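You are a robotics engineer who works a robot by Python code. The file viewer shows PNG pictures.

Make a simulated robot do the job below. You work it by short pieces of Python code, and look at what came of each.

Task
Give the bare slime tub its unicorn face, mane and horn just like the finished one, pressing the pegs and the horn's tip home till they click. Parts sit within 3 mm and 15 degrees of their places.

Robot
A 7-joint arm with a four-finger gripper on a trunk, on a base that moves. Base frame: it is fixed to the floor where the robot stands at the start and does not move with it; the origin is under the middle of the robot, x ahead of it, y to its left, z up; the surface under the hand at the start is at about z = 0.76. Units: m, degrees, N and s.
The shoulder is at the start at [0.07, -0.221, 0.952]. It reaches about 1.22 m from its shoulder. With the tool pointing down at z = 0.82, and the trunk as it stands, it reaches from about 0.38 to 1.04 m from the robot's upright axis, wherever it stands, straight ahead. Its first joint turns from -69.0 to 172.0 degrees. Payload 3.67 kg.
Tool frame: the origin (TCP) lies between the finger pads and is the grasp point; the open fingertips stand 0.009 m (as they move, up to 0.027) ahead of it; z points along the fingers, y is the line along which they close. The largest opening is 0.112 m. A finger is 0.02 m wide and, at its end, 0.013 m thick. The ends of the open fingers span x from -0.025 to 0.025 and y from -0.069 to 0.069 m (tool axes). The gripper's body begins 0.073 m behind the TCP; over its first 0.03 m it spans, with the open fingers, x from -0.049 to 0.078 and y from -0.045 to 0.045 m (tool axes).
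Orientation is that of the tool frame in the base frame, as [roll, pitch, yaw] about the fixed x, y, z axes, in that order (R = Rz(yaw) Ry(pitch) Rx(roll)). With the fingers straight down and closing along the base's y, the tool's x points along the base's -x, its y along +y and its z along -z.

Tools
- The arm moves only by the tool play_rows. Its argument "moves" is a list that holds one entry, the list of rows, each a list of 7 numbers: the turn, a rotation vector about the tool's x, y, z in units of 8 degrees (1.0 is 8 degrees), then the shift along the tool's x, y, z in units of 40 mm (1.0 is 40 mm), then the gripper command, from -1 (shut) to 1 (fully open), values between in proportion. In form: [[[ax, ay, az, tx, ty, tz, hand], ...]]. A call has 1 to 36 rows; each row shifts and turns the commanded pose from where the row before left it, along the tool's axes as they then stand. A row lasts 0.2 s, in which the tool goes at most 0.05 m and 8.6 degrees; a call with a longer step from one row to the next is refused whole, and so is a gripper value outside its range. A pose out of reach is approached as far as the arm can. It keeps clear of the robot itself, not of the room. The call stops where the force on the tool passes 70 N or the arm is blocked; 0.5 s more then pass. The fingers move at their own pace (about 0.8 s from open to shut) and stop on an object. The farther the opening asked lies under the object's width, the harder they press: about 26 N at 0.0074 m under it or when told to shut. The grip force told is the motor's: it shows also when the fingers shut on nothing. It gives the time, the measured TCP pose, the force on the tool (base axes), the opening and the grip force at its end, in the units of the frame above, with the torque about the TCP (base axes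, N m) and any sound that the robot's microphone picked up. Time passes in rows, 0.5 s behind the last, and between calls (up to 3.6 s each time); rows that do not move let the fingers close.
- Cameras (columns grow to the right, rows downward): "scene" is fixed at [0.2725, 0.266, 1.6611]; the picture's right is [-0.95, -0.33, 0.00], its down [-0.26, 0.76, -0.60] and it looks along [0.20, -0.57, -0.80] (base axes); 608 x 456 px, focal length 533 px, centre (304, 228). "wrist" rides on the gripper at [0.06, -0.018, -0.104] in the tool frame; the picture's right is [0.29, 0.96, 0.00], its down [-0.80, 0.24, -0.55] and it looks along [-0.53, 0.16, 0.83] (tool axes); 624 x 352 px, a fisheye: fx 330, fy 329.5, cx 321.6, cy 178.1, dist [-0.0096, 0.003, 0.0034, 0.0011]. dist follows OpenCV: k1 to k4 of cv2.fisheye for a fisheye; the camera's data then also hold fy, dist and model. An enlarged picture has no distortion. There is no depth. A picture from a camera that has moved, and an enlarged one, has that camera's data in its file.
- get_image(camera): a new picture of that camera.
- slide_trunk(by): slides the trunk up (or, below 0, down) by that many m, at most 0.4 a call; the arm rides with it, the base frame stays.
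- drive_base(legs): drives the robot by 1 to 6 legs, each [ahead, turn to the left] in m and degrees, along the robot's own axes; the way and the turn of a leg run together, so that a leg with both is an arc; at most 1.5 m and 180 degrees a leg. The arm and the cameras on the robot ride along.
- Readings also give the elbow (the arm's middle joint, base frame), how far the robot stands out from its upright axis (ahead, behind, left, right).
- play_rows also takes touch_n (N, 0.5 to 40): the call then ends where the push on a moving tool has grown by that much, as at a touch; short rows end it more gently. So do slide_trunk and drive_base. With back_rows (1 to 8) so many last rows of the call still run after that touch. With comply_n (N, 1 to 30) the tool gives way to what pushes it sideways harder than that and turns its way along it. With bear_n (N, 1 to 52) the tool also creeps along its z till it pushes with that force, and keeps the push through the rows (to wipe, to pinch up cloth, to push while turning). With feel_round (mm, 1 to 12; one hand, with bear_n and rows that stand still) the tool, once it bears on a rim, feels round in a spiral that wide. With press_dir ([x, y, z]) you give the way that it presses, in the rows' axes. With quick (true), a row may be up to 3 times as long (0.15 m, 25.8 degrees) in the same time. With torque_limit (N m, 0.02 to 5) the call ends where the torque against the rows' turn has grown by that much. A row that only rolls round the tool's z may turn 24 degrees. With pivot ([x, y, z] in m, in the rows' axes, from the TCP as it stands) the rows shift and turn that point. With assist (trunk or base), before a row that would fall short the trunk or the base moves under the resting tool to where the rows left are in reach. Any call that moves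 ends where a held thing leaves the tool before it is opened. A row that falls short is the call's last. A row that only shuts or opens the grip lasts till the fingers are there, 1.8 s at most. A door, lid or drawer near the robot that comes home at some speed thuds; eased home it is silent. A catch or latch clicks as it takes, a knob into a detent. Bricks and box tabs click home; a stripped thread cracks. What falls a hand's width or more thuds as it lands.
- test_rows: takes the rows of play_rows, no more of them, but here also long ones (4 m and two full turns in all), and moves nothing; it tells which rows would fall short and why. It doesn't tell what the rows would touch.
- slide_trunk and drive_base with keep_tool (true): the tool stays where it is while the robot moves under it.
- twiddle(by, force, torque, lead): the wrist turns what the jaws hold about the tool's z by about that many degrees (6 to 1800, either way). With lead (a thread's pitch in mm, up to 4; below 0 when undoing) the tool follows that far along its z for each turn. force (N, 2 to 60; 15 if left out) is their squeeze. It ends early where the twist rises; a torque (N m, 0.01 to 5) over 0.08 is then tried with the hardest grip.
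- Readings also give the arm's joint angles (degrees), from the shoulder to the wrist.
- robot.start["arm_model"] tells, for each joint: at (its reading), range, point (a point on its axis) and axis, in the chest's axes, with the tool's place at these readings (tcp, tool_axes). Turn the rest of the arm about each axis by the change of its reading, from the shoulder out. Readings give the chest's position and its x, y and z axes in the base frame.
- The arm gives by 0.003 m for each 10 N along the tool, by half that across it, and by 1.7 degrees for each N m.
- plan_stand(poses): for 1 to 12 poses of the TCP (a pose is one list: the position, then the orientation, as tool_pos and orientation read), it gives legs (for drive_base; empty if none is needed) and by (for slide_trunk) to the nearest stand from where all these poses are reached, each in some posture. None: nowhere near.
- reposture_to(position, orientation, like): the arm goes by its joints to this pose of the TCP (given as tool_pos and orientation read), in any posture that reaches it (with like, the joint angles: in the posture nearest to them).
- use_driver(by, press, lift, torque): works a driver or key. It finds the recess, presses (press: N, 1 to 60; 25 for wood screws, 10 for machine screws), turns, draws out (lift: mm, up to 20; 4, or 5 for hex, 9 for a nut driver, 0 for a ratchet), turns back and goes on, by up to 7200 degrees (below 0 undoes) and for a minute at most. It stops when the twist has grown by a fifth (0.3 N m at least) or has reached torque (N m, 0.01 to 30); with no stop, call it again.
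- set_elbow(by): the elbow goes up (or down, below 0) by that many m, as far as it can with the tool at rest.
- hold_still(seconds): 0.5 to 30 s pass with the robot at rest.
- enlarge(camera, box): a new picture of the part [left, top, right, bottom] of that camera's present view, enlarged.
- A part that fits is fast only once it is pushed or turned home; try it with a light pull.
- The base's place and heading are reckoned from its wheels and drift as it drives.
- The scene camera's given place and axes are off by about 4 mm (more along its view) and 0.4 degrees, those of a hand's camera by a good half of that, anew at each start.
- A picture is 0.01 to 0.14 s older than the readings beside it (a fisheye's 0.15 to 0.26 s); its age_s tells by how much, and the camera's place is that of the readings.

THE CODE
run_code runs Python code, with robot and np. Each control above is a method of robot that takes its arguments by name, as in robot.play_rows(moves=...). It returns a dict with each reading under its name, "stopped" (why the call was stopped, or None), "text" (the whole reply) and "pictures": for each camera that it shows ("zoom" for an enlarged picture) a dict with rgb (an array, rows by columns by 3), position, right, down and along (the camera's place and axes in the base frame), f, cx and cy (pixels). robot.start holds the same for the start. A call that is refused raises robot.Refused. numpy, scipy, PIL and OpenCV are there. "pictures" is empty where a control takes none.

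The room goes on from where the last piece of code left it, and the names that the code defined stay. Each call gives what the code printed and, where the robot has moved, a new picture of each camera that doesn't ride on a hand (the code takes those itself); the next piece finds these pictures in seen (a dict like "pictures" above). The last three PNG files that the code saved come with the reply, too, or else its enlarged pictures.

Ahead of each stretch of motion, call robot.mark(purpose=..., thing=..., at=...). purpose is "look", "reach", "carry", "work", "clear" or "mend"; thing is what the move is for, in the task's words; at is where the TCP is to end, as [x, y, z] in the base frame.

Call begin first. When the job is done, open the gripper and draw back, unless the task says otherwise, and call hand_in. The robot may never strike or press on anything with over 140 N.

Request:
begin()

```text
The code runs in /workdir/runs/start0.
time: 0.0
tool_pos: [0.4272, -0.5975, 1.0831]
orientation: [-179.9, -0.1, 179.9]
ft_force: [-0.5, -0.7, -0.1]
torque: [0.0, -0.02, 0.01]
opening: 0.1122
grip_force: 0.0
joint angles: [169.6, -4.5, -54.7, 111.1, 12.0, -66.9, -58.9]
elbow: [0.1873, -0.2116, 1.4582]
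trunk travel left (down, up): [-0.4, 0.44]
robot x, y, heading: [0.0019, 0.0017, -0.1]
stands out: [0.49, 0.28, 0.3, 0.676]
chest position: [-0.0012, -0.0006, 0.9525]
chest axes: [[1.0, 0.0, -0.0001], [0.0, 1.0, 0.0004], [0.0001, -0.0004, 1.0]]
at 0 s; pictures: scene
```

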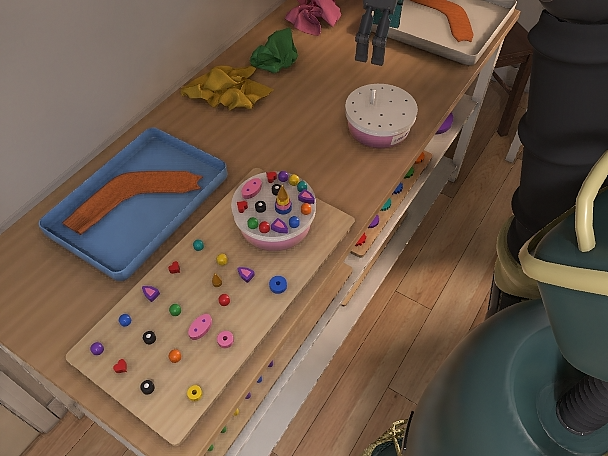

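```python
import os
from PIL import Image
print(robot.start.keys())
print(robot.start['arm_model'])
for k,v in robot.start['pictures'].items():
    print(k, {a:b for a,b in v.items() if a!='rgb'})
z1=robot.enlarge(camera='scene', box=[222,160,324,256])
z2=robot.enlarge(camera='scene', box=[332,70,434,160])
w=robot.get_image(camera='wrist')
print(z1['text']); print(w['text'])
for n,r in (('z1',z1),('z2',z2),('w',w)):
    for k,v in r['pictures'].items():
        print(k, v['rgb'].shape, {a:b for a,b in v.items() if a!='rgb'})
        Image.fromarray(v['rgb']).save(n+'.png')
```

```text
dict_keys(['stopped', 'text', 'time', 'tool_pos', 'orientation', 'ft_force', 'torque', 'opening', 'grip_force', 'joint angles', 'elbow', 'trunk travel left (down, up)', 'robot x, y, heading', 'stands out', 'chest position', 'chest axes', 'pictures', 'arm_model'])
{'at': [169.6, -4.47, -54.75, 111.09, 12.03, -66.94, -58.87], 'range': [[-66.0, 170.0], [-23.0, 147.0], [-147.0, 147.0], [2.0, 144.0], [-164.0, 164.0], [-115.0, 115.0], [-172.0, 172.0]], 'point': [[0.0699, -0.1358, 0.0001], [0.0699, -0.2211, 0.0002], [0.098, -0.2089, 0.1531], [0.1847, -0.2102, 0.5086], [0.2715, -0.3392, 0.4814], [0.4267, -0.5963, 0.3536], [0.4267, -0.5964, 0.2986]], 'axis': [[0.0, -1.0, 0.0004], [0.9836, -0.0001, -0.1805], [0.1799, 0.0783, 0.9806], [0.7951, 0.5753, -0.1918], [0.4756, -0.7878, -0.3914], [-0.8561, -0.5169, 0.0001], [0.0001, -0.0003, -1.0]], 'slides': [False, False, False, False, False, False, False], 'tcp': [0.4267, -0.5964, 0.1321], 'tool_axes': [[-1.0, 0.0001, -0.0001], [0.0001, 1.0, -0.0003], [0.0001, -0.0003, -1.0]]}
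scene {'position': array([0.2725, 0.266 , 1.6611]), 'right': array([-0.9452, -0.3266,  0.    ]), 'down': array([-0.2611,  0.7555, -0.6008]), 'along': array([ 0.1962, -0.5679, -0.7994]), 'f': 533.0, 'cx': 304.0, 'cy': 228.0, 'age_s': 0.029}
wrist {'position': array([ 0.366 , -0.6174,  1.1875]), 'right': array([-2.869e-01,  9.579e-01,  2.000e-04]), 'down': array([0.7969, 0.2386, 0.555 ]), 'along': array([ 0.5316,  0.1595, -0.8319]), 'f': 330.0, 'cx': 321.6, 'cy': 178.1, 'fy': 329.5, 'dist': array([-0.0096,  0.003 ,  0.0034,  0.0011]), 'model': 'fisheye', 'age_s': 0.232}
4.75 times; it has an f, cx and cy of its own
taken
zoom (456, 608, 3) {'position': array([0.2725, 0.266 , 1.6611]), 'right': array([-0.9452, -0.3266,  0.    ]), 'down': array([-0.2611,  0.7555, -0.6008]), 'along': array([ 0.1962, -0.5679, -0.7994]), 'f': 2531.7, 'cx': 451.2, 'cy': 323.0, 'age_s': 0.029}
zoom (456, 608, 3) {'position': array([0.2725, 0.266 , 1.6611]), 'right': array([-0.9452, -0.3266,  0.    ]), 'down': array([-0.2611,  0.7555, -0.6008]), 'along': array([ 0.1962, -0.5679, -0.7994]), 'f': 2700.5, 'cx': -96.3, 'cy': 800.5, 'age_s': 0.029}
wrist (352, 624, 3) {'position': array([ 0.366 , -0.6174,  1.1875]), 'right': array([-2.869e-01,  9.579e-01,  2.000e-04]), 'down': array([0.7969, 0.2386, 0.555 ]), 'along': array([ 0.5316,  0.1595, -0.8319]), 'f': 330.0, 'cx': 321.6, 'cy': 178.1, 'fy': 329.5, 'dist': array([-0.0096,  0.003 ,  0.0034,  0.0011]), 'model': 'fisheye', 'age_s': 0.232}
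at 0 s; pictures: z1.png, z2.png, w.png
```

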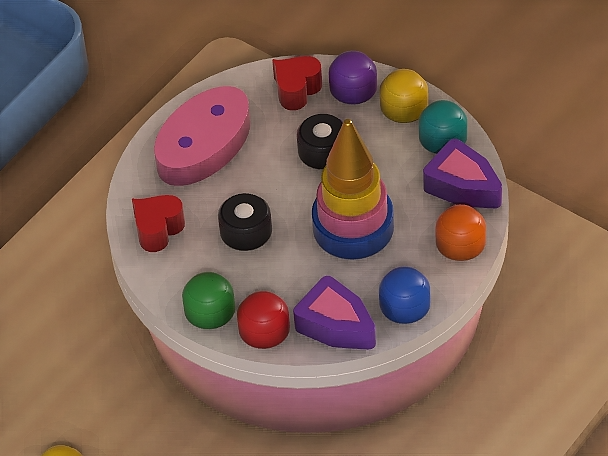

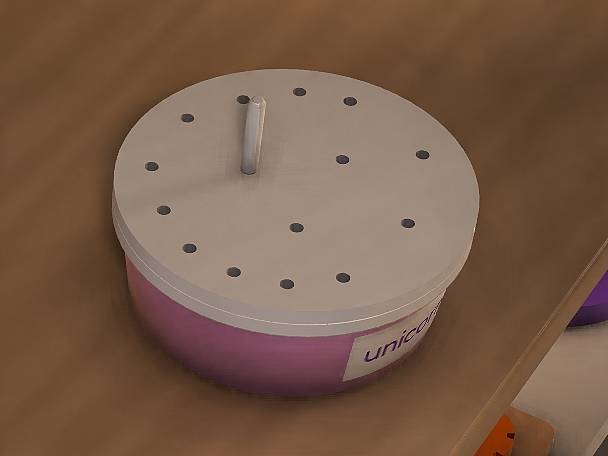

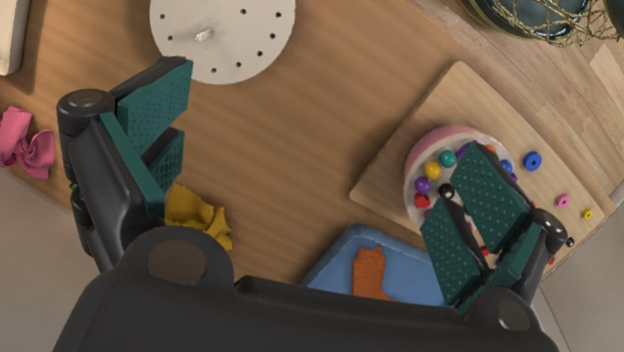

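```python
def zoom(cam, box, name=None):
    r=robot.enlarge(camera=cam, box=box)
    p=r['pictures']['zoom']
    if name: Image.fromarray(p['rgb']).save(name+'.png')
    return p
Z1=z1['pictures']['zoom']; Z2=z2['pictures']['zoom']; W0=w['pictures']['wrist']
B1=zoom('scene',[160,230,300,335],'b1')
B2=zoom('scene',[80,275,220,380],'b2')
B3=zoom('scene',[105,305,245,410],'b3')
```

```text
at 0 s; pictures: b1.png, b2.png, b3.png
```

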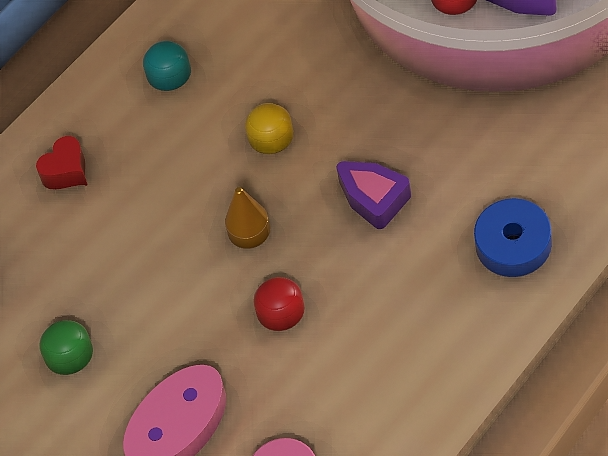

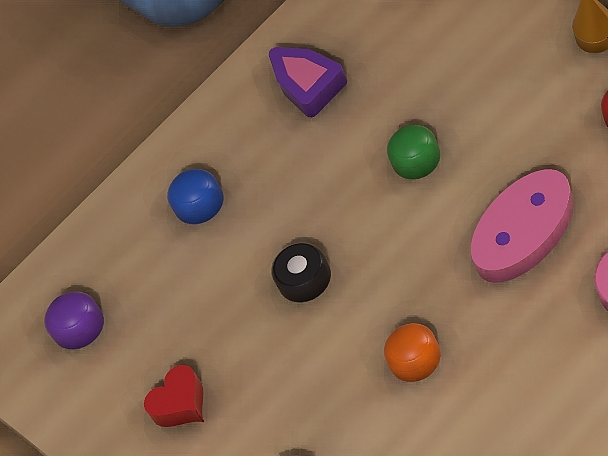

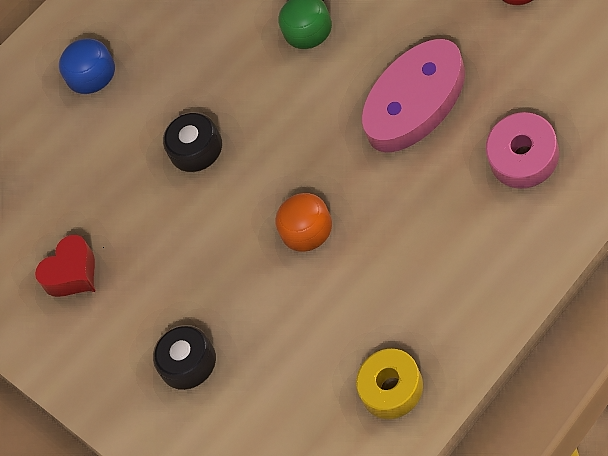

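```python
import cv2
from scipy.spatial.transform import Rotation as Rot
from scipy.optimize import least_squares
np.set_printoptions(precision=4, suppress=True, linewidth=150)
def ray(p,u,v):
    if p.get('model')=='fisheye':
        x=(u-p['cx'])/p['f']; y=(v-p['cy'])/p['fy']
        td=np.hypot(x,y); th=td; k=p['dist']
        for _ in range(12):
            th=td/(1+k[0]*th**2+k[1]*th**4+k[2]*th**6+k[3]*th**8)
        d=np.array([np.sin(th)*x/max(td,1e-9),np.sin(th)*y/max(td,1e-9),np.cos(th)])
    else:
        d=np.array([(u-p['cx'])/p['f'],(v-p['cy'])/p['f'],1.0])
    d=d[0]*np.array(p['right'])+d[1]*np.array(p['down'])+d[2]*np.array(p['along'])
    return np.array(p['position']), d/np.linalg.norm(d)
def proj(p,P):
    P=np.asarray(P,float); d=P-np.array(p['position'])
    X=d@np.array(p['right']); Y=d@np.array(p['down']); Z=d@np.array(p['along'])
    if p.get('model')=='fisheye':
        r=np.hypot(X,Y); th=np.arctan2(r,Z); k=p['dist']
        td=th*(1+k[0]*th**2+k[1]*th**4+k[2]*th**6+k[3]*th**8)
        return np.stack([p['cx']+p['f']*td*X/np.maximum(r,1e-9), p['cy']+p['fy']*td*Y/np.maximum(r,1e-9)],-1)
    return np.stack([p['cx']+p['f']*X/Z,p['cy']+p['f']*Y/Z],-1)
def onz(p,u,v,z):
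    o,d=ray(p,u,v); return o+d*(z-o[2])/d[2]
def tri(obs):
    A=np.zeros((3,3)); b=np.zeros(3); rs=[ray(*o) for o in obs]
    for o,d in rs:
        M=np.eye(3)-np.outer(d,d); A+=M; b+=M@o
    P=np.linalg.solve(A,b)
    return P,[float(np.linalg.norm(np.cross(P-o,d))) for o,d in rs]
def ortho(p,c,z,half,res=0.0002):
    n=int(2*half/res)
    xs=c[0]+(np.arange(n)-n/2)*res; ys=c[1]-(np.arange(n)-n/2)*res
    X,Y=np.meshgrid(xs,ys); uv=proj(p,np.stack([X,Y,np.full_like(X,z)],-1)).astype(np.float32)
    return cv2.remap(p['rgb'],uv[...,0],uv[...,1],cv2.INTER_CUBIC)
WZ1=zoom('wrist',[140,0,310,100],'wz1')
WZ2=zoom('wrist',[395,115,605,270],'wz2')
WZ3=zoom('wrist',[40,40,260,250],'wz3')
print({a:b for a,b in WZ1.items() if a!='rgb'}, WZ1['rgb'].shape)
```

```text
{'position': array([ 0.366 , -0.6174,  1.1875]), 'right': array([-0.2869,  0.9579,  0.0002]), 'down': array([0.7969, 0.2386, 0.555 ]), 'along': array([ 0.5316,  0.1595, -0.8319]), 'f': 942.4, 'cx': 657.5, 'cy': 748.7, 'age_s': 0.232} (624, 624, 3)
at 0 s; pictures: wz1.png, wz2.png, wz3.png
```

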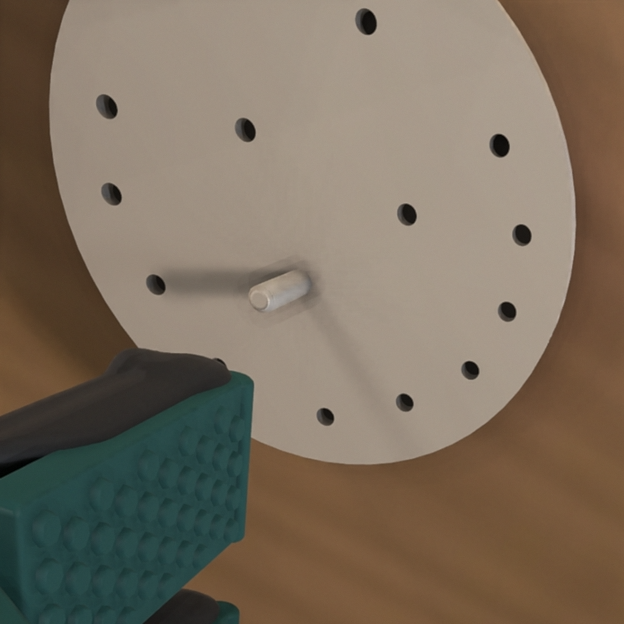

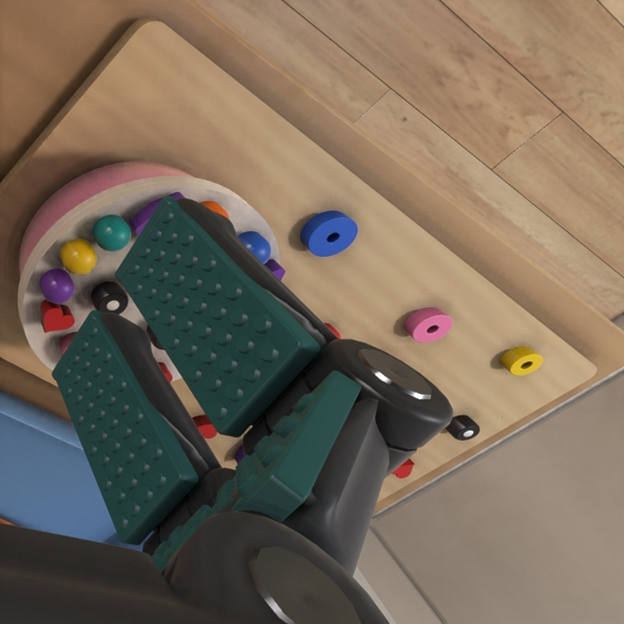

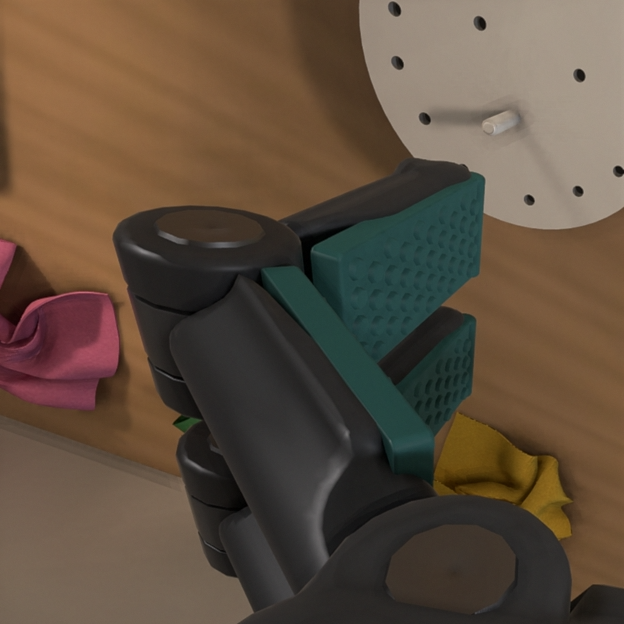

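```python
def darkblob(p,u,v,r=14):
    g=p['rgb'].astype(float).mean(2)
    u0,v0=int(round(u)),int(round(v))
    ya,yb,xa,xb=max(v0-r,0),v0+r+1,max(u0-r,0),u0+r+1
    s=g[ya:yb,xa:xb]
    bg=np.median(np.r_[s[0],s[-1],s[:,0],s[:,-1]])
    w=np.clip((bg*0.85-s)/(bg*0.2),0,1)
    Y,X=np.mgrid[ya:yb,xa:xb][:, :s.shape[0], :s.shape[1]]
    return (w*X).sum()/w.sum(),(w*Y).sum()/w.sum(),w.sum()
hs={'heartA':(343,277),'purple':(287,284),'yellow':(234,272),'teal':(189,248),'earA':(164,210),'orange':(152,166),'blue':(187,118),'earB':(243,99),'red':(299,92),'green':(350,101),'heartB':(422,155),'snout':(408,223),'eyeA':(296,227),'eyeB':(342,159)}
hw={'heartA':(499,145),'purple':(522,235),'yellow':(507,311),'teal':(470,370),'earA':(404,402),'orange':(325,416),'earB':(156,284),'red':(111,193),'green':(107,106),'snout':(366,21),'eyeA':(407,214),'eyeB':(245,129)}
HS={k:darkblob(Z2,*v,r=11)[:2] for k,v in hs.items()}
HS['earB']=(243,99.5)
HW={k:darkblob(WZ1,*v,r=18)[:2] for k,v in hw.items()}
for k in HW:
    print(k,*tri([(Z2,*HS[k]),(WZ1,*HW[k])]))
print('post top',tri([(Z2,257,99),(WZ1,259,299)]))
print('blue ring',tri([(B1,513,231),(WZ2,333,237)]))
print('pink ring',tri([(B3,522,144),(WZ2,432,328)]))
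print('yellow ring',tri([(B3,387,379),(WZ2,527,365)]))
print('eye',tri([(B3,180,350),(WZ2,468,433)]))
print('eye fin',tri([(Z1,322,130),(WZ2,113,305)]))
```

```text
heartA [ 0.386  -0.6634  0.8338] [0.0006957473010513414, 0.0006957473010514052]
purple [ 0.4086 -0.6514  0.8337] [0.0005160216557071278, 0.0005160216557072463]
yellow [ 0.433  -0.6513  0.8336] [0.0003693090548849919, 0.00036930905488495944]
teal [ 0.4558 -0.66    0.8337] [0.00019943612651810564, 0.00019943612651802663]
earA [ 0.4737 -0.6807  0.834 ] [4.7059576265851584e-05, 4.705957626587135e-05]
orange [ 0.487  -0.7076  0.8344] [0.00012356714286791538, 0.0001235671428680389]
earB [ 0.4583 -0.7652  0.8369] [0.00021507169010864528, 0.0002150716901086285]
red [ 0.435  -0.7796  0.8369] [0.0001429517076994015, 0.0001429517076993038]
green [ 0.4108 -0.7804  0.8371] [0.00041563789730762404, 0.00041563789730772124]
snout [ 0.3666 -0.7074  0.8347] [0.0008590479994566255, 0.000859047999456691]
eyeA [ 0.4136 -0.6885  0.8344] [0.000458887598349223, 0.00045888759834925106]
eyeB [ 0.4047 -0.7398  0.8358] [0.0005049846347210602, 0.0005049846347210577]
post top (array([ 0.4438, -0.7198,  0.8751]), [0.00016467685822196267, 0.0001646768582219139])
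blue ring (array([ 0.4915, -0.2145,  0.7876]), [0.0009604489381186249, 0.0009604489381184724])
pink ring (array([ 0.5404, -0.0782,  0.7869]), [0.0009657554404384841, 0.0009657554404388781])
yellow ring (array([0.5493, 0.0283, 0.7876]), [0.0012047410412113037, 0.0012047410412112658])
eye (array([0.6293, 0.0444, 0.7892]), [0.0012261668109621205, 0.0012261668109621547])
eye fin (array([ 0.5555, -0.3851,  0.8553]), [0.0002818727338640891, 0.00028187273386409467])
at 0 s; pictures: none, as the robot has not moved
```

```python
H0={k:onz(Z2,*HS[k],0.835) for k in HS}
for k in H0: print(k,H0[k], onz(WZ1,*HW[k],0.835) if k in HW else '')
F1=zoom('scene',[228,165,320,252])
oa=ortho(Z2,[0.425,-0.715],0.835,0.085,0.00025)
ob=ortho(F1,[0.548,-0.355],0.857,0.085,0.00025)
Image.fromarray(np.hstack([oa,ob])).save('o.png')
Image.fromarray(F1['rgb']).resize((1216,912),Image.LANCZOS).save('f1.png')
S0=zoom('scene',[60,165,360,450])
oc=ortho(S0,[0.6,-0.15],0.787,0.26,0.0005)
Image.fromarray(oc).save('oc.png')
```

```text
heartA [ 0.3851 -0.6621  0.835 ] [ 0.3866 -0.6632  0.835 ]
purple [ 0.4079 -0.6499  0.835 ] [ 0.409  -0.6512  0.835 ]
yellow [ 0.4324 -0.6497  0.835 ] [ 0.4332 -0.6512  0.835 ]
teal [ 0.4553 -0.6585  0.835 ] [ 0.4557 -0.6599  0.835 ]
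earA [ 0.4734 -0.6795  0.835 ] [ 0.4734 -0.6805  0.835 ]
orange [ 0.487 -0.707  0.835] [ 0.4867 -0.7075  0.835 ]
blue [ 0.4806 -0.746   0.835 ] 
earB [ 0.4589 -0.7676  0.835 ] [ 0.4586 -0.7659  0.835 ]
red [ 0.4352 -0.782   0.835 ] [ 0.4355 -0.7805  0.835 ]
green [ 0.4107 -0.7831  0.835 ] [ 0.4115 -0.7814  0.835 ]
heartB [ 0.3698 -0.7563  0.835 ] 
snout [ 0.3657 -0.7072  0.835 ] [ 0.3675 -0.7072  0.835 ]
eyeA [ 0.413  -0.6878  0.835 ] [ 0.4139 -0.6884  0.835 ]
eyeB [ 0.4044 -0.7408  0.835 ] [ 0.4053 -0.7401  0.835 ]
at 0 s; pictures: o.png, f1.png, oc.png
```

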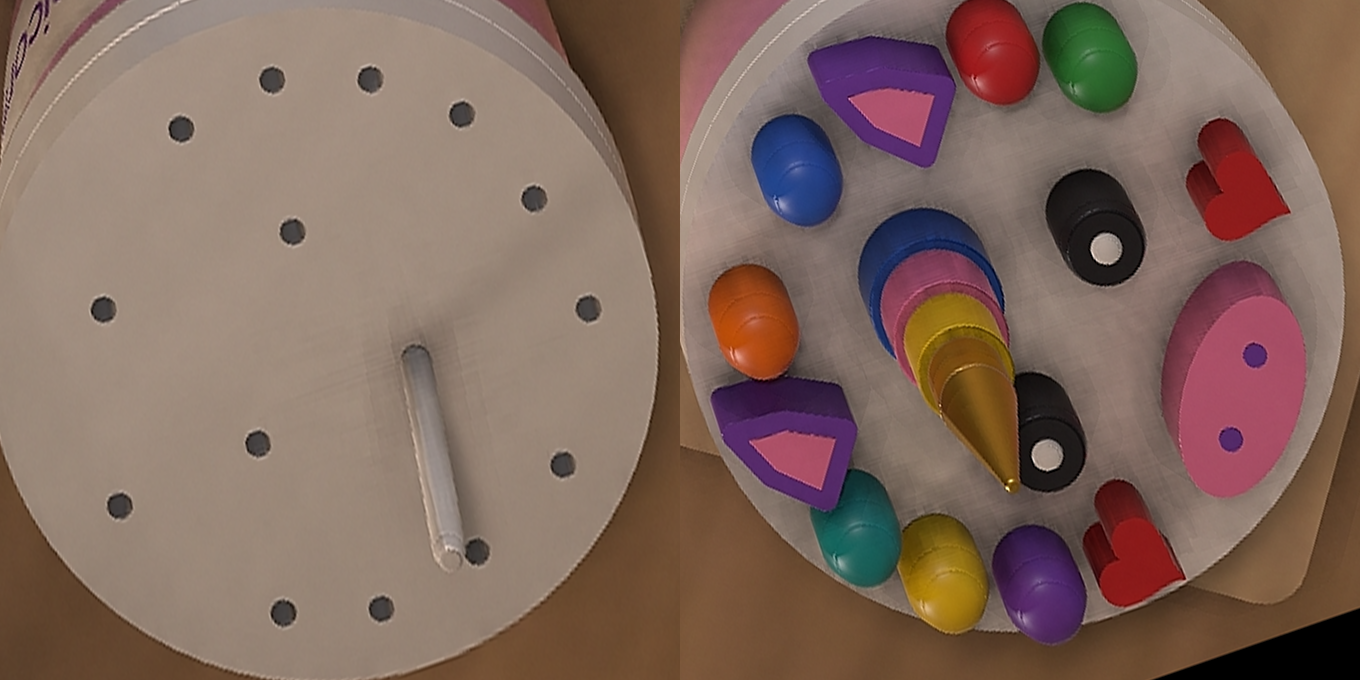

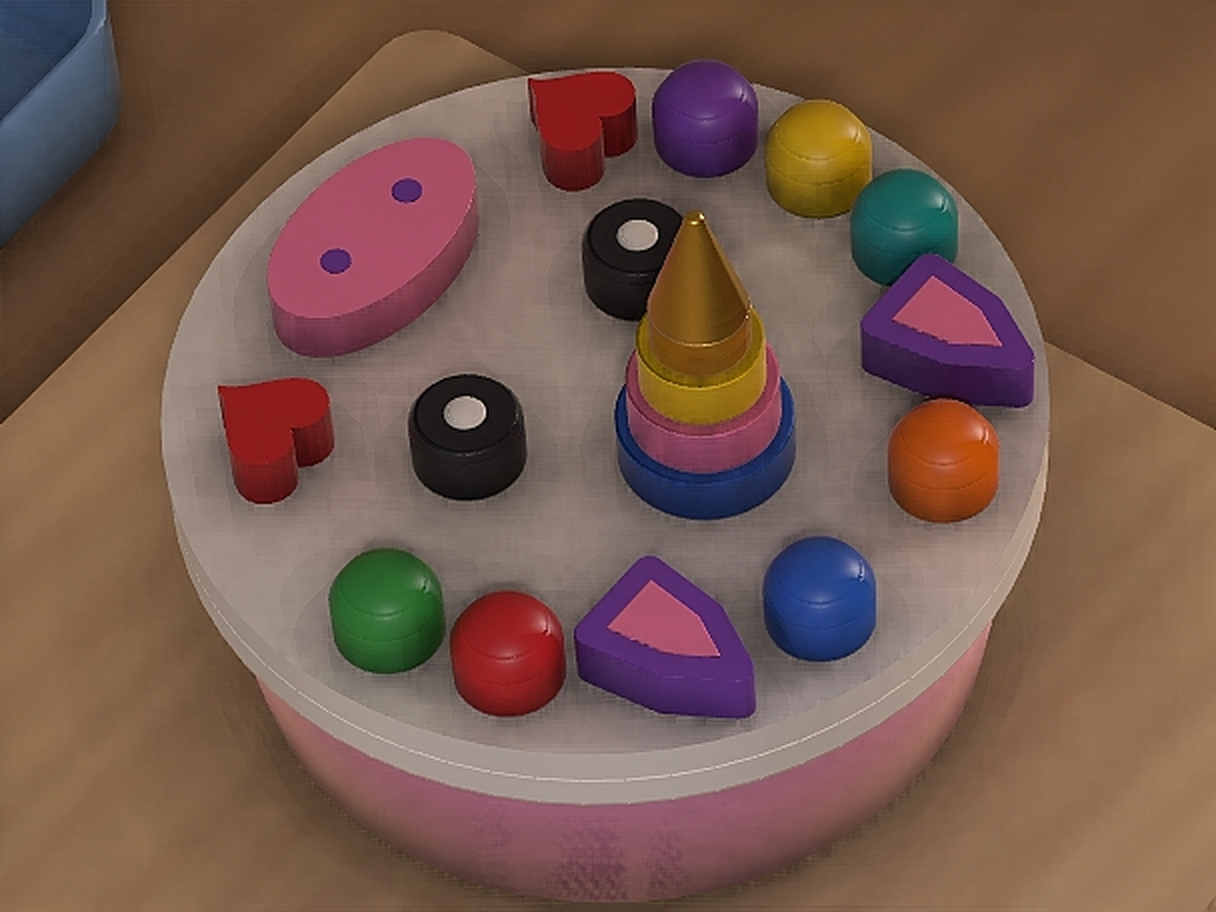

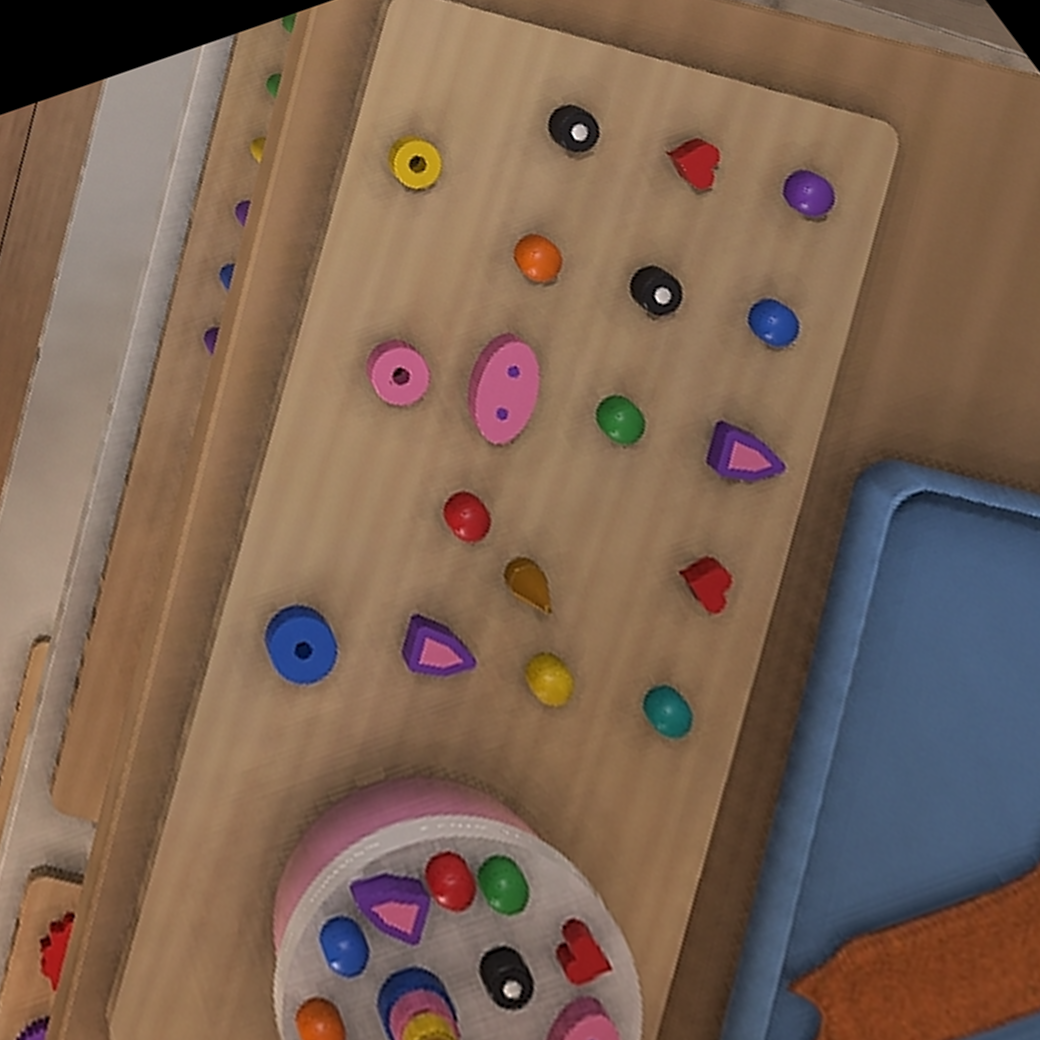

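```python
def f1(u,v,z=0.857): return onz(F1,(u+0.5)/2-0.5,(v+0.5)/2-0.5,z)
def ang(v): return np.degrees(np.arctan2(v[1],v[0]))
eA,eB=f1(637,235),f1(465,412)
n1,n2=f1(406,190),f1(335,261)
print('eyes',eA,eB,np.linalg.norm(eA-eB),ang(eB-eA),'nostrils',ang(n2-n1),np.linalg.norm(n1-n2))
up=ang(eB-eA)+90; print('up',up)
Rf=Rot.from_euler('z',-up,degrees=True).as_matrix()
m=(eA+eB)/2
def loc(P): return (Rf@(P-m))[:2]*1000
for nm,pts in {'heartA':[(529,78),(602,117)],'heartB':[(219,386),(293,429)],'snout':[(406,190),(335,261)],'earA':[(1034,365),(932,254),(862,323)],'earA in':[(1001,345),(931,277),(892,317)],'earB':[(754,675),(651,557),(577,630)],'earB in':[(720,656),(652,581),(609,623)]}.items():
    L=[loc(f1(*q)) for q in pts]; print(nm,L, ang(L[0]-np.mean(L[1:],0)), ang(L[-1]-L[-2]))
mb=(H0['eyeA']+H0['eyeB'])/2; upb=ang(H0['eyeB']-H0['eyeA'])+90
Rb=Rot.from_euler('z',-upb,degrees=True).as_matrix()
print('bare up',upb)
for k in H0: print(k,(Rb@(H0[k]-mb))[:2]*1000)
print('post',(Rb@(onz(Z2,249,170,0.835)-mb))[:2]*1000)
for nm,q in {'purple':(705,138),'yellow':(818,177),'teal':(904,247),'orange':(943,477),'blue':(819,617),'red':(508,670),'green':(386,627),'eyeB':(468,455),'ring':(706,452)}.items():
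    print(nm,loc(f1(*q,0.845)))
ims=[]
for b in ([228,195,274,229.5],[262,208,308,242.5],[280,178,326,212.5],[240,166,286,200.5]):
    ims.append(zoom('scene',b)['rgb'])
Image.fromarray(np.vstack([np.hstack(ims[:2]),np.hstack(ims[2:])])).save('f2.png')
```

```text
eyes [ 0.5547 -0.3836  0.857 ] [ 0.5694 -0.3322  0.857 ] 0.053439784366516474 74.0086064882653 nostrils 74.33201554311485 0.021951363745707213
up 164.0086064882653
heartA [array([-41.6687,  47.1976]), array([-23.7987,  47.1747])] 179.92651283426065 -0.07348716573936549
heartB [array([-41.5137, -48.1612]), array([-23.6522, -48.3085])] 179.5277127086456 -0.47228729135441083
snout [array([-43.2271,  10.4116]), array([-43.1032, -11.5394])] 90.32340905484958 -89.67659094515044
earA [array([80.3241, 43.5668]), array([48.8726, 55.1431]), array([47.942 , 33.4535])] -1.3130379503067782 -92.45661351821305
earA in [array([72.4791, 44.047 ]), array([52.031 , 50.3011]), array([51.7174, 37.9154])] -0.17032728184160872 -91.45041944808276
earB [array([ 80.1059, -45.2324]), array([ 48.8614, -34.2944]), array([ 47.9264, -55.4019])] -0.694146790092168 -92.53627642440217
earB in [array([ 72.5737, -45.2966]), array([ 52.3254, -38.6327]), array([ 51.7044, -50.8077])] -1.605922478543229 -92.91994264309429
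bare up -9.25272804656818
heartA [-31.6288  47.7469]
purple [-11.1486  63.4603]
yellow [13.033 67.532]
teal [37.0303 62.607 ]
earA [58.2618 44.7244]
orange [76.0899 19.7628]
blue [ 76.0686 -19.7729]
earB [ 58.1737 -44.5181]
red [ 37.093 -62.585]
green [ 13.0443 -67.5785]
heartB [-31.6334 -47.747 ]
snout [-43.5247   0.0816]
eyeA [-0.     26.8448]
eyeB [  0.     -26.8448]
post [34.9821  0.7472]
purple [-10.9439  62.8158]
yellow [13.2222 67.2425]
teal [37.42   62.0824]
orange [76.2802 19.6199]
blue [ 76.5203 -20.5291]
red [ 37.1601 -63.0112]
green [ 12.8043 -68.0533]
eyeB [  0.1708 -27.3004]
ring [36.3537 -1.0283]
at 0 s; pictures: f2.png
```

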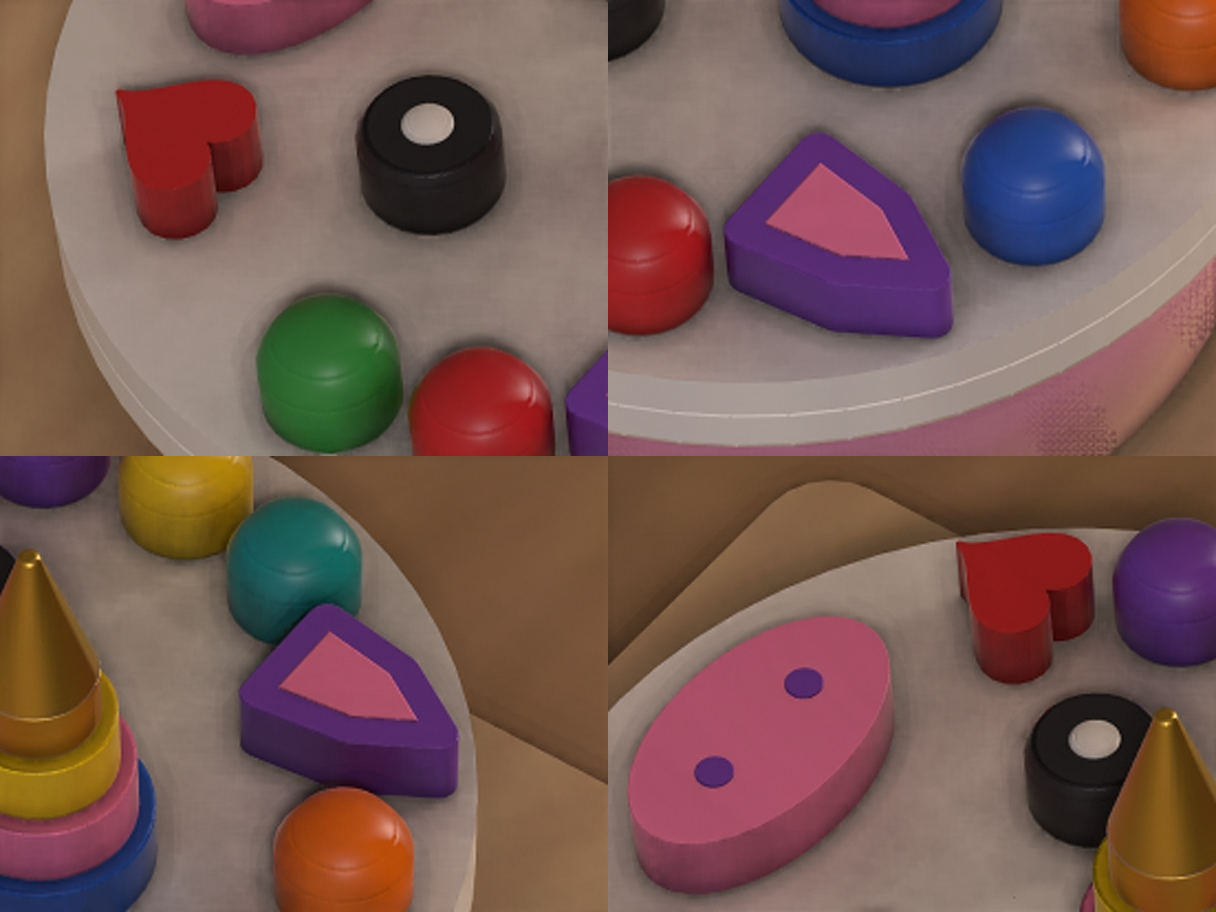

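```python
def Rof(o): return Rot.from_euler('xyz',o,degrees=True).as_matrix()
st=robot.start
R0=Rof(st['orientation']); p0=np.array(st['tool_pos'])
print(st['tool_pos'],st['orientation'])
print('cam in tool',R0.T@(W0['position']-p0), R0.T@W0['right'],R0.T@W0['down'],R0.T@W0['along'])
PL=zoom('wrist',[105,45,205,145],'pl'); PR=zoom('wrist',[410,130,530,250],'pr'); PL2=zoom('wrist',[105,110,205,210],'pl2')
def Rdown(yaw): return Rof([180,0,yaw])
def row_between(pa,Ra,pb,Rb_,g):
    rv=Rot.from_matrix(Ra.T@Rb_).as_rotvec(degrees=True)/8
    return list(map(float,rv))+list(map(float,Ra.T@(np.array(pb)-pa)/0.04))+[float(g)]
for yaw in (260,80):
    rows=[];p,R=p0,R0
    for q,y in (([0.68,-0.18,0.95],(180+yaw)/2),([0.69,-0.18,0.805],yaw),([0.74,0.02,0.805],yaw),([0.6,-0.2,1.0],yaw),([0.39,-0.66,0.95],yaw),([0.39,-0.66,0.86],yaw),([0.37,-0.76,0.86],yaw)):
        rows.append(row_between(p,R,q,Rdown(y),1)); p,R=np.array(q),Rdown(y)
    t=robot.test_rows(moves=[rows]); print(yaw,t['text'])
print(t.keys())
```

```text
[0.4272, -0.5975, 1.0831] [-179.9, -0.1, 179.9]
cam in tool [ 0.0613 -0.0202 -0.1043] [ 0.2886  0.9574 -0.0014] [-0.7955  0.239  -0.5568] [-0.5328  0.1619  0.8307]
260 would fall short: row 5, 6, 7 (row 5: joint 1, 6 at its end (1 is at the shoulder); short by 0.174 m and 0.0 degrees; another posture of the arm reaches the last pose; with assist the robot looks for a place from which the rows are in reach)
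80 would fall short: row 5, 6, 7 (row 5: joint 1, 6 at its end (1 is at the shoulder); short by 0.176 m and 0.0 degrees; another posture of the arm reaches the last pose; with assist the robot looks for a place from which the rows are in reach)
dict_keys(['stopped', 'text', 'would fall short', 'pictures'])
at 0 s; pictures: scene, pl.png, pr.png, pl2.png
```

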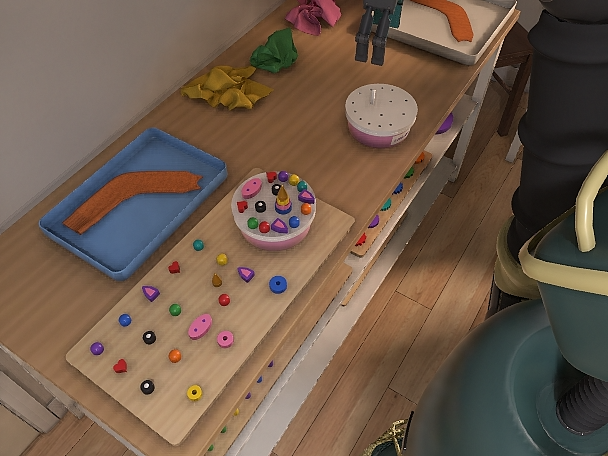

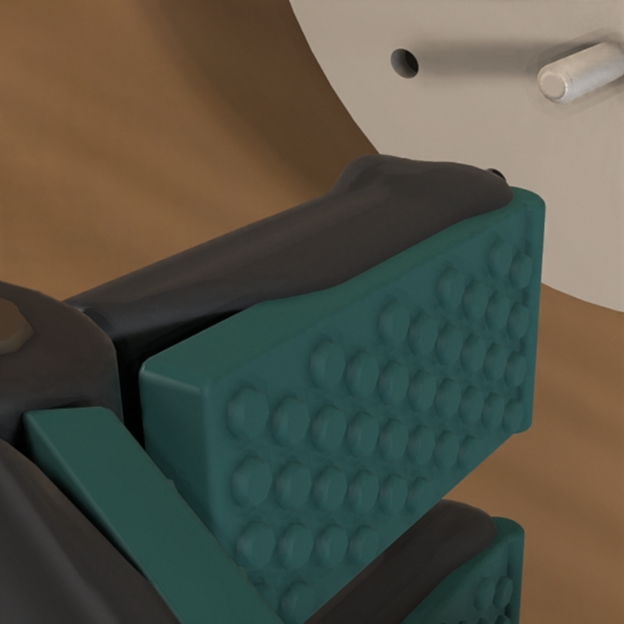

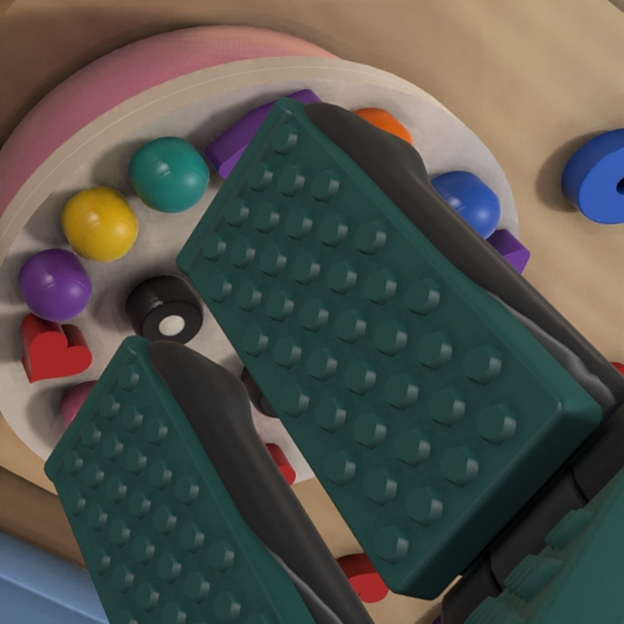

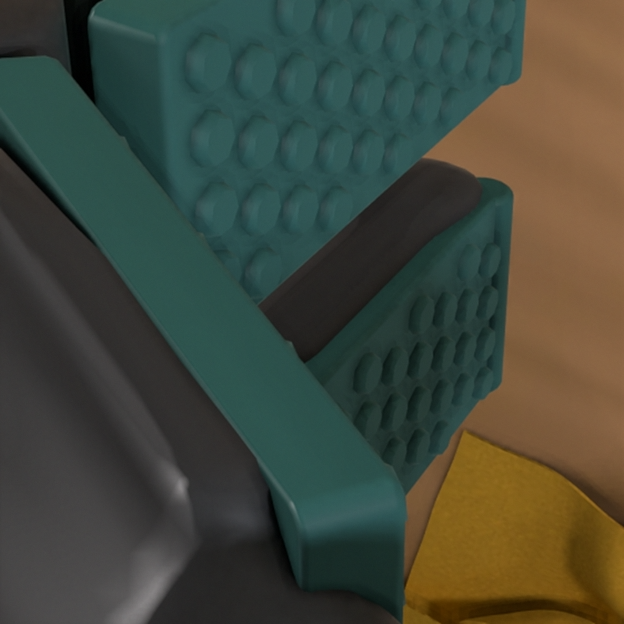

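```python
def toolcam(p,r):
    R=Rof(r['orientation']); t=np.array(r['tool_pos']); q=dict(p)
    q['position']=R.T@(p['position']-t)
    for k in ('right','down','along'): q[k]=R.T@p[k]
    return q
def onax(p,u,v,ax,val):
    o,d=ray(p,u,v); return o+d*(val-o[ax])/d[ax]
for nm,p,pts,y in (('L1',PL,[(545,200),(531,429),(208,384)],-0.056),('L2',PL2,[(514,190),(501,385)],-0.056),('R',PR,[(279,98),(177,264),(128,338),(45,472),(563,420),(396,592)],0.056)):
    q=toolcam(p,st)
    for u,v in pts: print(nm,onax(q,u,v,1,y)*1000)
AM=st['arm_model']
def fk(qd):
    T=np.eye(4); pts=[]
    for i in range(7):
        a=np.array(AM['axis'][i]); a/=np.linalg.norm(a); c=np.array(AM['point'][i])
        pts.append(T[:3,:3]@c+T[:3,3])
        R=Rot.from_rotvec(a*np.radians(qd[i]-AM['at'][i])).as_matrix()
        M=np.eye(4); M[:3,:3]=R; M[:3,3]=c-R@c; T=T@M
    return T[:3,:3]@np.array(AM['tcp'])+T[:3,3], T[:3,:3]@np.array(AM['tool_axes']).T, np.array(pts)
lo,hi=np.array(AM['range']).T
def ik(p,R,q0,chest=np.array([0,0,0.9525]),wq=0.0005):
    def f(q):
        pp,RR,_=fk(q)
        return np.r_[(pp+chest-p)*100,Rot.from_matrix(RR.T@R).as_rotvec()*30,(q-q0)*wq]
    s=least_squares(f,np.clip(q0,lo+0.01,hi-0.01),bounds=(lo,hi))
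    return s.x,np.linalg.norm(s.fun[:6])
q0=np.array(AM['at'])
for ch in (0.9525,1.05,1.15,1.25):
  for P in ([0.39,-0.66,0.86],[0.37,-0.76,0.86],[0.69,-0.18,0.805],[0.74,0.02,0.805],[0.5,-0.2,0.805]):
    q,e=ik(np.array(P),Rdown(260),q0,np.array([0,0,ch])); print(ch,P,q.round(0),round(e,3),fk(q)[2][3]+[0,0,ch])
print(robot.plan_stand(poses=[[0.39,-0.66,0.86,180,0,-100],[0.37,-0.76,0.86,180,0,-100],[0.69,-0.18,0.805,180,0,-100],[0.74,0.02,0.805,180,0,-100]])['text'])
```

```text
L1 [ 25.2259 -56.       5.5797]
L1 [  5.8498 -56.       5.5185]
L1 [ 27.0354 -56.     -40.6424]
L2 [ -3.8636 -56.       5.6083]
L2 [-23.178  -56.       5.2806]
R [23.5124 56.      9.5625]
R [ 3.6759 56.      8.9707]
R [-6.6545 56.      9.2201]
R [-26.79    56.       8.7721]
R [ 23.4484  56.     -37.3732]
R [  5.1956  56.     -36.7206]
0.9525 [0.39, -0.66, 0.86] [ 170.   17.  -51.  121.   -4.  -39. -130.] 0.0 [ 0.1772 -0.4038  1.429 ]
0.9525 [0.37, -0.76, 0.86] [ 170.   24.  -57.  111.   -6.  -44. -135.] 0.0 [ 0.1697 -0.4634  1.4034]
0.9525 [0.69, -0.18, 0.805] [150.  -7.  -1. 111.  11. -39. -86.] 0.0 [ 0.3629 -0.1538  1.3786]
0.9525 [0.74, 0.02, 0.805] [146. -23.   6.  97.  21. -47. -77.] 0.0 [ 0.3666 -0.0144  1.3282]
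0.9525 [0.5, -0.2, 0.805] [163.  -2.   2. 137.   4. -26. -81.] 0.0 [ 0.2537 -0.1979  1.44  ]
1.05 [0.39, -0.66, 0.86] [ 170.   29.  -48.  123.  -23.  -30. -113.] 0.0 [ 0.1705 -0.5001  1.4789]
1.05 [0.37, -0.76, 0.86] [ 170.   34.  -54.  112.  -19.  -35. -125.] 0.0 [ 0.163  -0.5369  1.4544]
1.05 [0.69, -0.18, 0.805] [141.  -6.   0. 112.   9. -29. -84.] 0.0 [ 0.425  -0.1676  1.4281]
1.05 [0.74, 0.02, 0.805] [138. -23.   6.  98.  21. -39. -76.] 0.0 [ 0.416  -0.0143  1.3807]
1.05 [0.5, -0.2, 0.805] [151.  -1.   2. 138.   1. -13. -78.] 0.0 [ 0.356  -0.2061  1.4857]
1.15 [0.39, -0.66, 0.86] [ 161.   37.  -45.  122.  -31.  -21. -106.] 0.0 [ 0.2209 -0.5561  1.52  ]
1.15 [0.37, -0.76, 0.86] [ 167.   44.  -52.  112.  -31.  -28. -114.] 0.0 [ 0.172  -0.6023  1.4909]
1.15 [0.69, -0.18, 0.805] [131.  -5.   1. 110.   6. -21. -82.] 0.0 [ 0.4854 -0.1777  1.4621]
1.15 [0.74, 0.02, 0.805] [129. -23.   5.  96.  19. -31. -75.] 0.0 [ 0.4653 -0.0147  1.4202]
1.15 [0.5, -0.2, 0.805] [137.  -2.   2. 135.  -3.  -1. -74.] 0.0 [ 0.4511 -0.2029  1.5053]
1.25 [0.39, -0.66, 0.86] [ 148.   43.  -40.  119.  -32.  -11. -104.] 0.0 [ 0.2859 -0.5918  1.5464]
1.25 [0.37, -0.76, 0.86] [ 156.   51.  -47.  109.  -34.  -20. -112.] 0.0 [ 0.2163 -0.6412  1.5219]
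1.25 [0.69, -0.18, 0.805] [121.  -4.   1. 106.   4. -14. -80.] 0.0 [ 0.5352 -0.1829  1.4822]
1.25 [0.74, 0.02, 0.805] [119. -23.   4.  92.  18. -25. -74.] 0.0 [ 0.5071 -0.0157  1.4462]
1.25 [0.5, -0.2, 0.805] [124.  -3.   1. 131.  -5.   7. -72.] 0.0 [ 0.5226 -0.1935  1.5072]
legs: []
by: 0.0
at 0 s; pictures: scene
```

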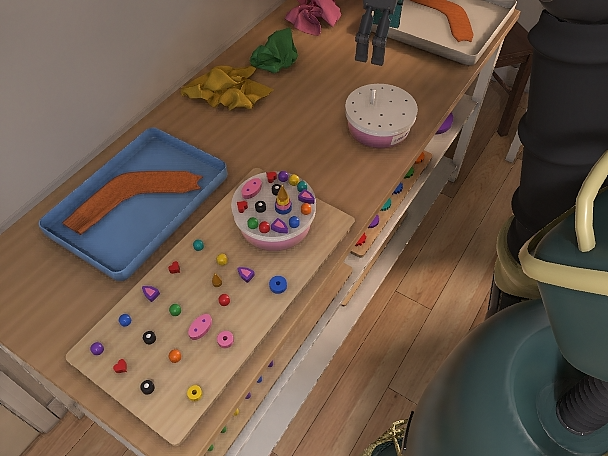

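```python
def testpath(wps,start=None):
    p,R=(p0,R0) if start is None else start
    rows=[]
    for q,y in wps:
        Rn=Rdown(y) if np.isscalar(y) else y
        rows.append(row_between(p,R,q,Rn,1)); p,R=np.array(q),Rn
    return robot.test_rows(moves=[rows])['text']
for dz in (0,0.1,0.15,0.2,0.25,0.3,0.4):
  for yaw in (260,80):
    w=[([0.4272,-0.5975,1.0831],180),([0.68,-0.18,0.95],(180+yaw)/2),([0.69,-0.18,0.805],yaw),([0.65,-0.25,1.0],yaw),([0.39,-0.66,0.97],yaw),([0.39,-0.66,0.86],yaw),([0.39,-0.66,0.98],yaw),([0.69,0.02,0.98],yaw),([0.69,0.02,0.805],yaw),([0.65,-0.1,1.0],yaw),([0.37,-0.76,0.97],yaw),([0.37,-0.76,0.86],yaw)]
    w=[([q[0],q[1],q[2]-dz],y) for q,y in w]
    try: print(dz,yaw,testpath(w))
    except robot.Refused as e: print(dz,yaw,'refused',e)
```

```text
0 260 would fall short: row 8, 9, 11, 12 (row 8: the arm would meet the robot's body; short by 0.406 m and 0.0 degrees; another posture of the arm reaches the last pose; with assist the robot looks for a place from which the rows are in reach)
0 80 would fall short: row 8, 9, 11, 12 (row 8: the arm would meet the robot's body; short by 0.416 m and 0.0 degrees; another posture of the arm reaches the last pose; with assist the robot looks for a place from which the rows are in reach)
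0.1 260 every row is in reach
0.1 80 every row is in reach
0.15 260 every row is in reach
0.15 80 every row is in reach
0.2 260 every row is in reach
0.2 80 every row is in reach
0.25 260 every row is in reach
0.25 80 would fall short: row 8 (row 8: the arm would meet the robot's body; short by 0.186 m and 0.0 degrees; another posture of the arm reaches the last pose; with assist the robot looks for a place from which the rows are in reach)
0.3 260 every row is in reach
0.3 80 would fall short: row 8 (row 8: the arm would meet the robot's body; short by 0.236 m and 0.0 degrees; another posture of the arm reaches the last pose; with assist the robot looks for a place from which the rows are in reach)
0.4 260 would fall short: row 8 (row 8: the arm would meet the robot's body; short by 0.049 m and 0.0 degrees; another posture of the arm reaches the last pose; with assist the robot looks for a place from which the rows are in reach)
0.4 80 would fall short: row 8 (row 8: the arm would meet the robot's body; short by 0.174 m and 0.0 degrees; another posture of the arm reaches the last pose; with assist the robot looks for a place from which the rows are in reach)
at 0 s; pictures: scene
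```

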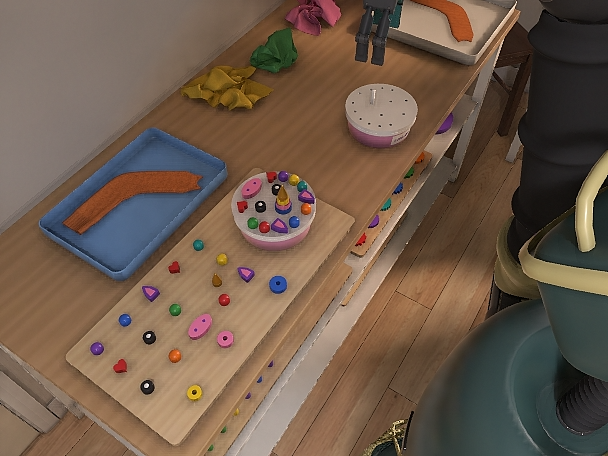

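```python
robot.mark(purpose='reach',thing='heart cheek',at=[0.4272,-0.5975,1.0831])
r=robot.slide_trunk(by=0.17,keep_tool=True)
print(r['text'])
LAST=r
w=robot.get_image(camera='wrist'); W1=w['pictures']['wrist']
print(w.keys())
q=toolcam(W1,r); print(q['position'],q['right'],q['down'],q['along'])
```

```text
time: 3.1
tool_pos: [0.4272, -0.5977, 1.0826]
orientation: [-180.0, -0.1, 179.9]
ft_force: [0.1, 0.1, -0.4]
torque: [0.03, 0.0, -0.01]
opening: 0.1122
grip_force: 0.1
joint angles: [163.4, 3.0, -51.2, 122.1, 15.4, -46.2, -61.2]
elbow: [0.2402, -0.2765, 1.6105]
trunk travel left (down, up): [-0.57, 0.27]
robot x, y, heading: [0.0019, 0.0017, -0.1]
stands out: [0.492, 0.28, 0.3, 0.676]
chest position: [0.0006, -0.0011, 1.1216]
chest axes: [[1.0, 0.0, -0.0001], [0.0, 1.0, 0.0005], [0.0001, -0.0005, 1.0]]
dict_keys(['stopped', 'text', 'taken', 'pictures'])
[ 0.0613 -0.02   -0.1043] [ 0.2887  0.9574 -0.0007] [-0.7958  0.2396 -0.5562] [-0.5324  0.1611  0.8311]
at 3 s; pictures: scene
```

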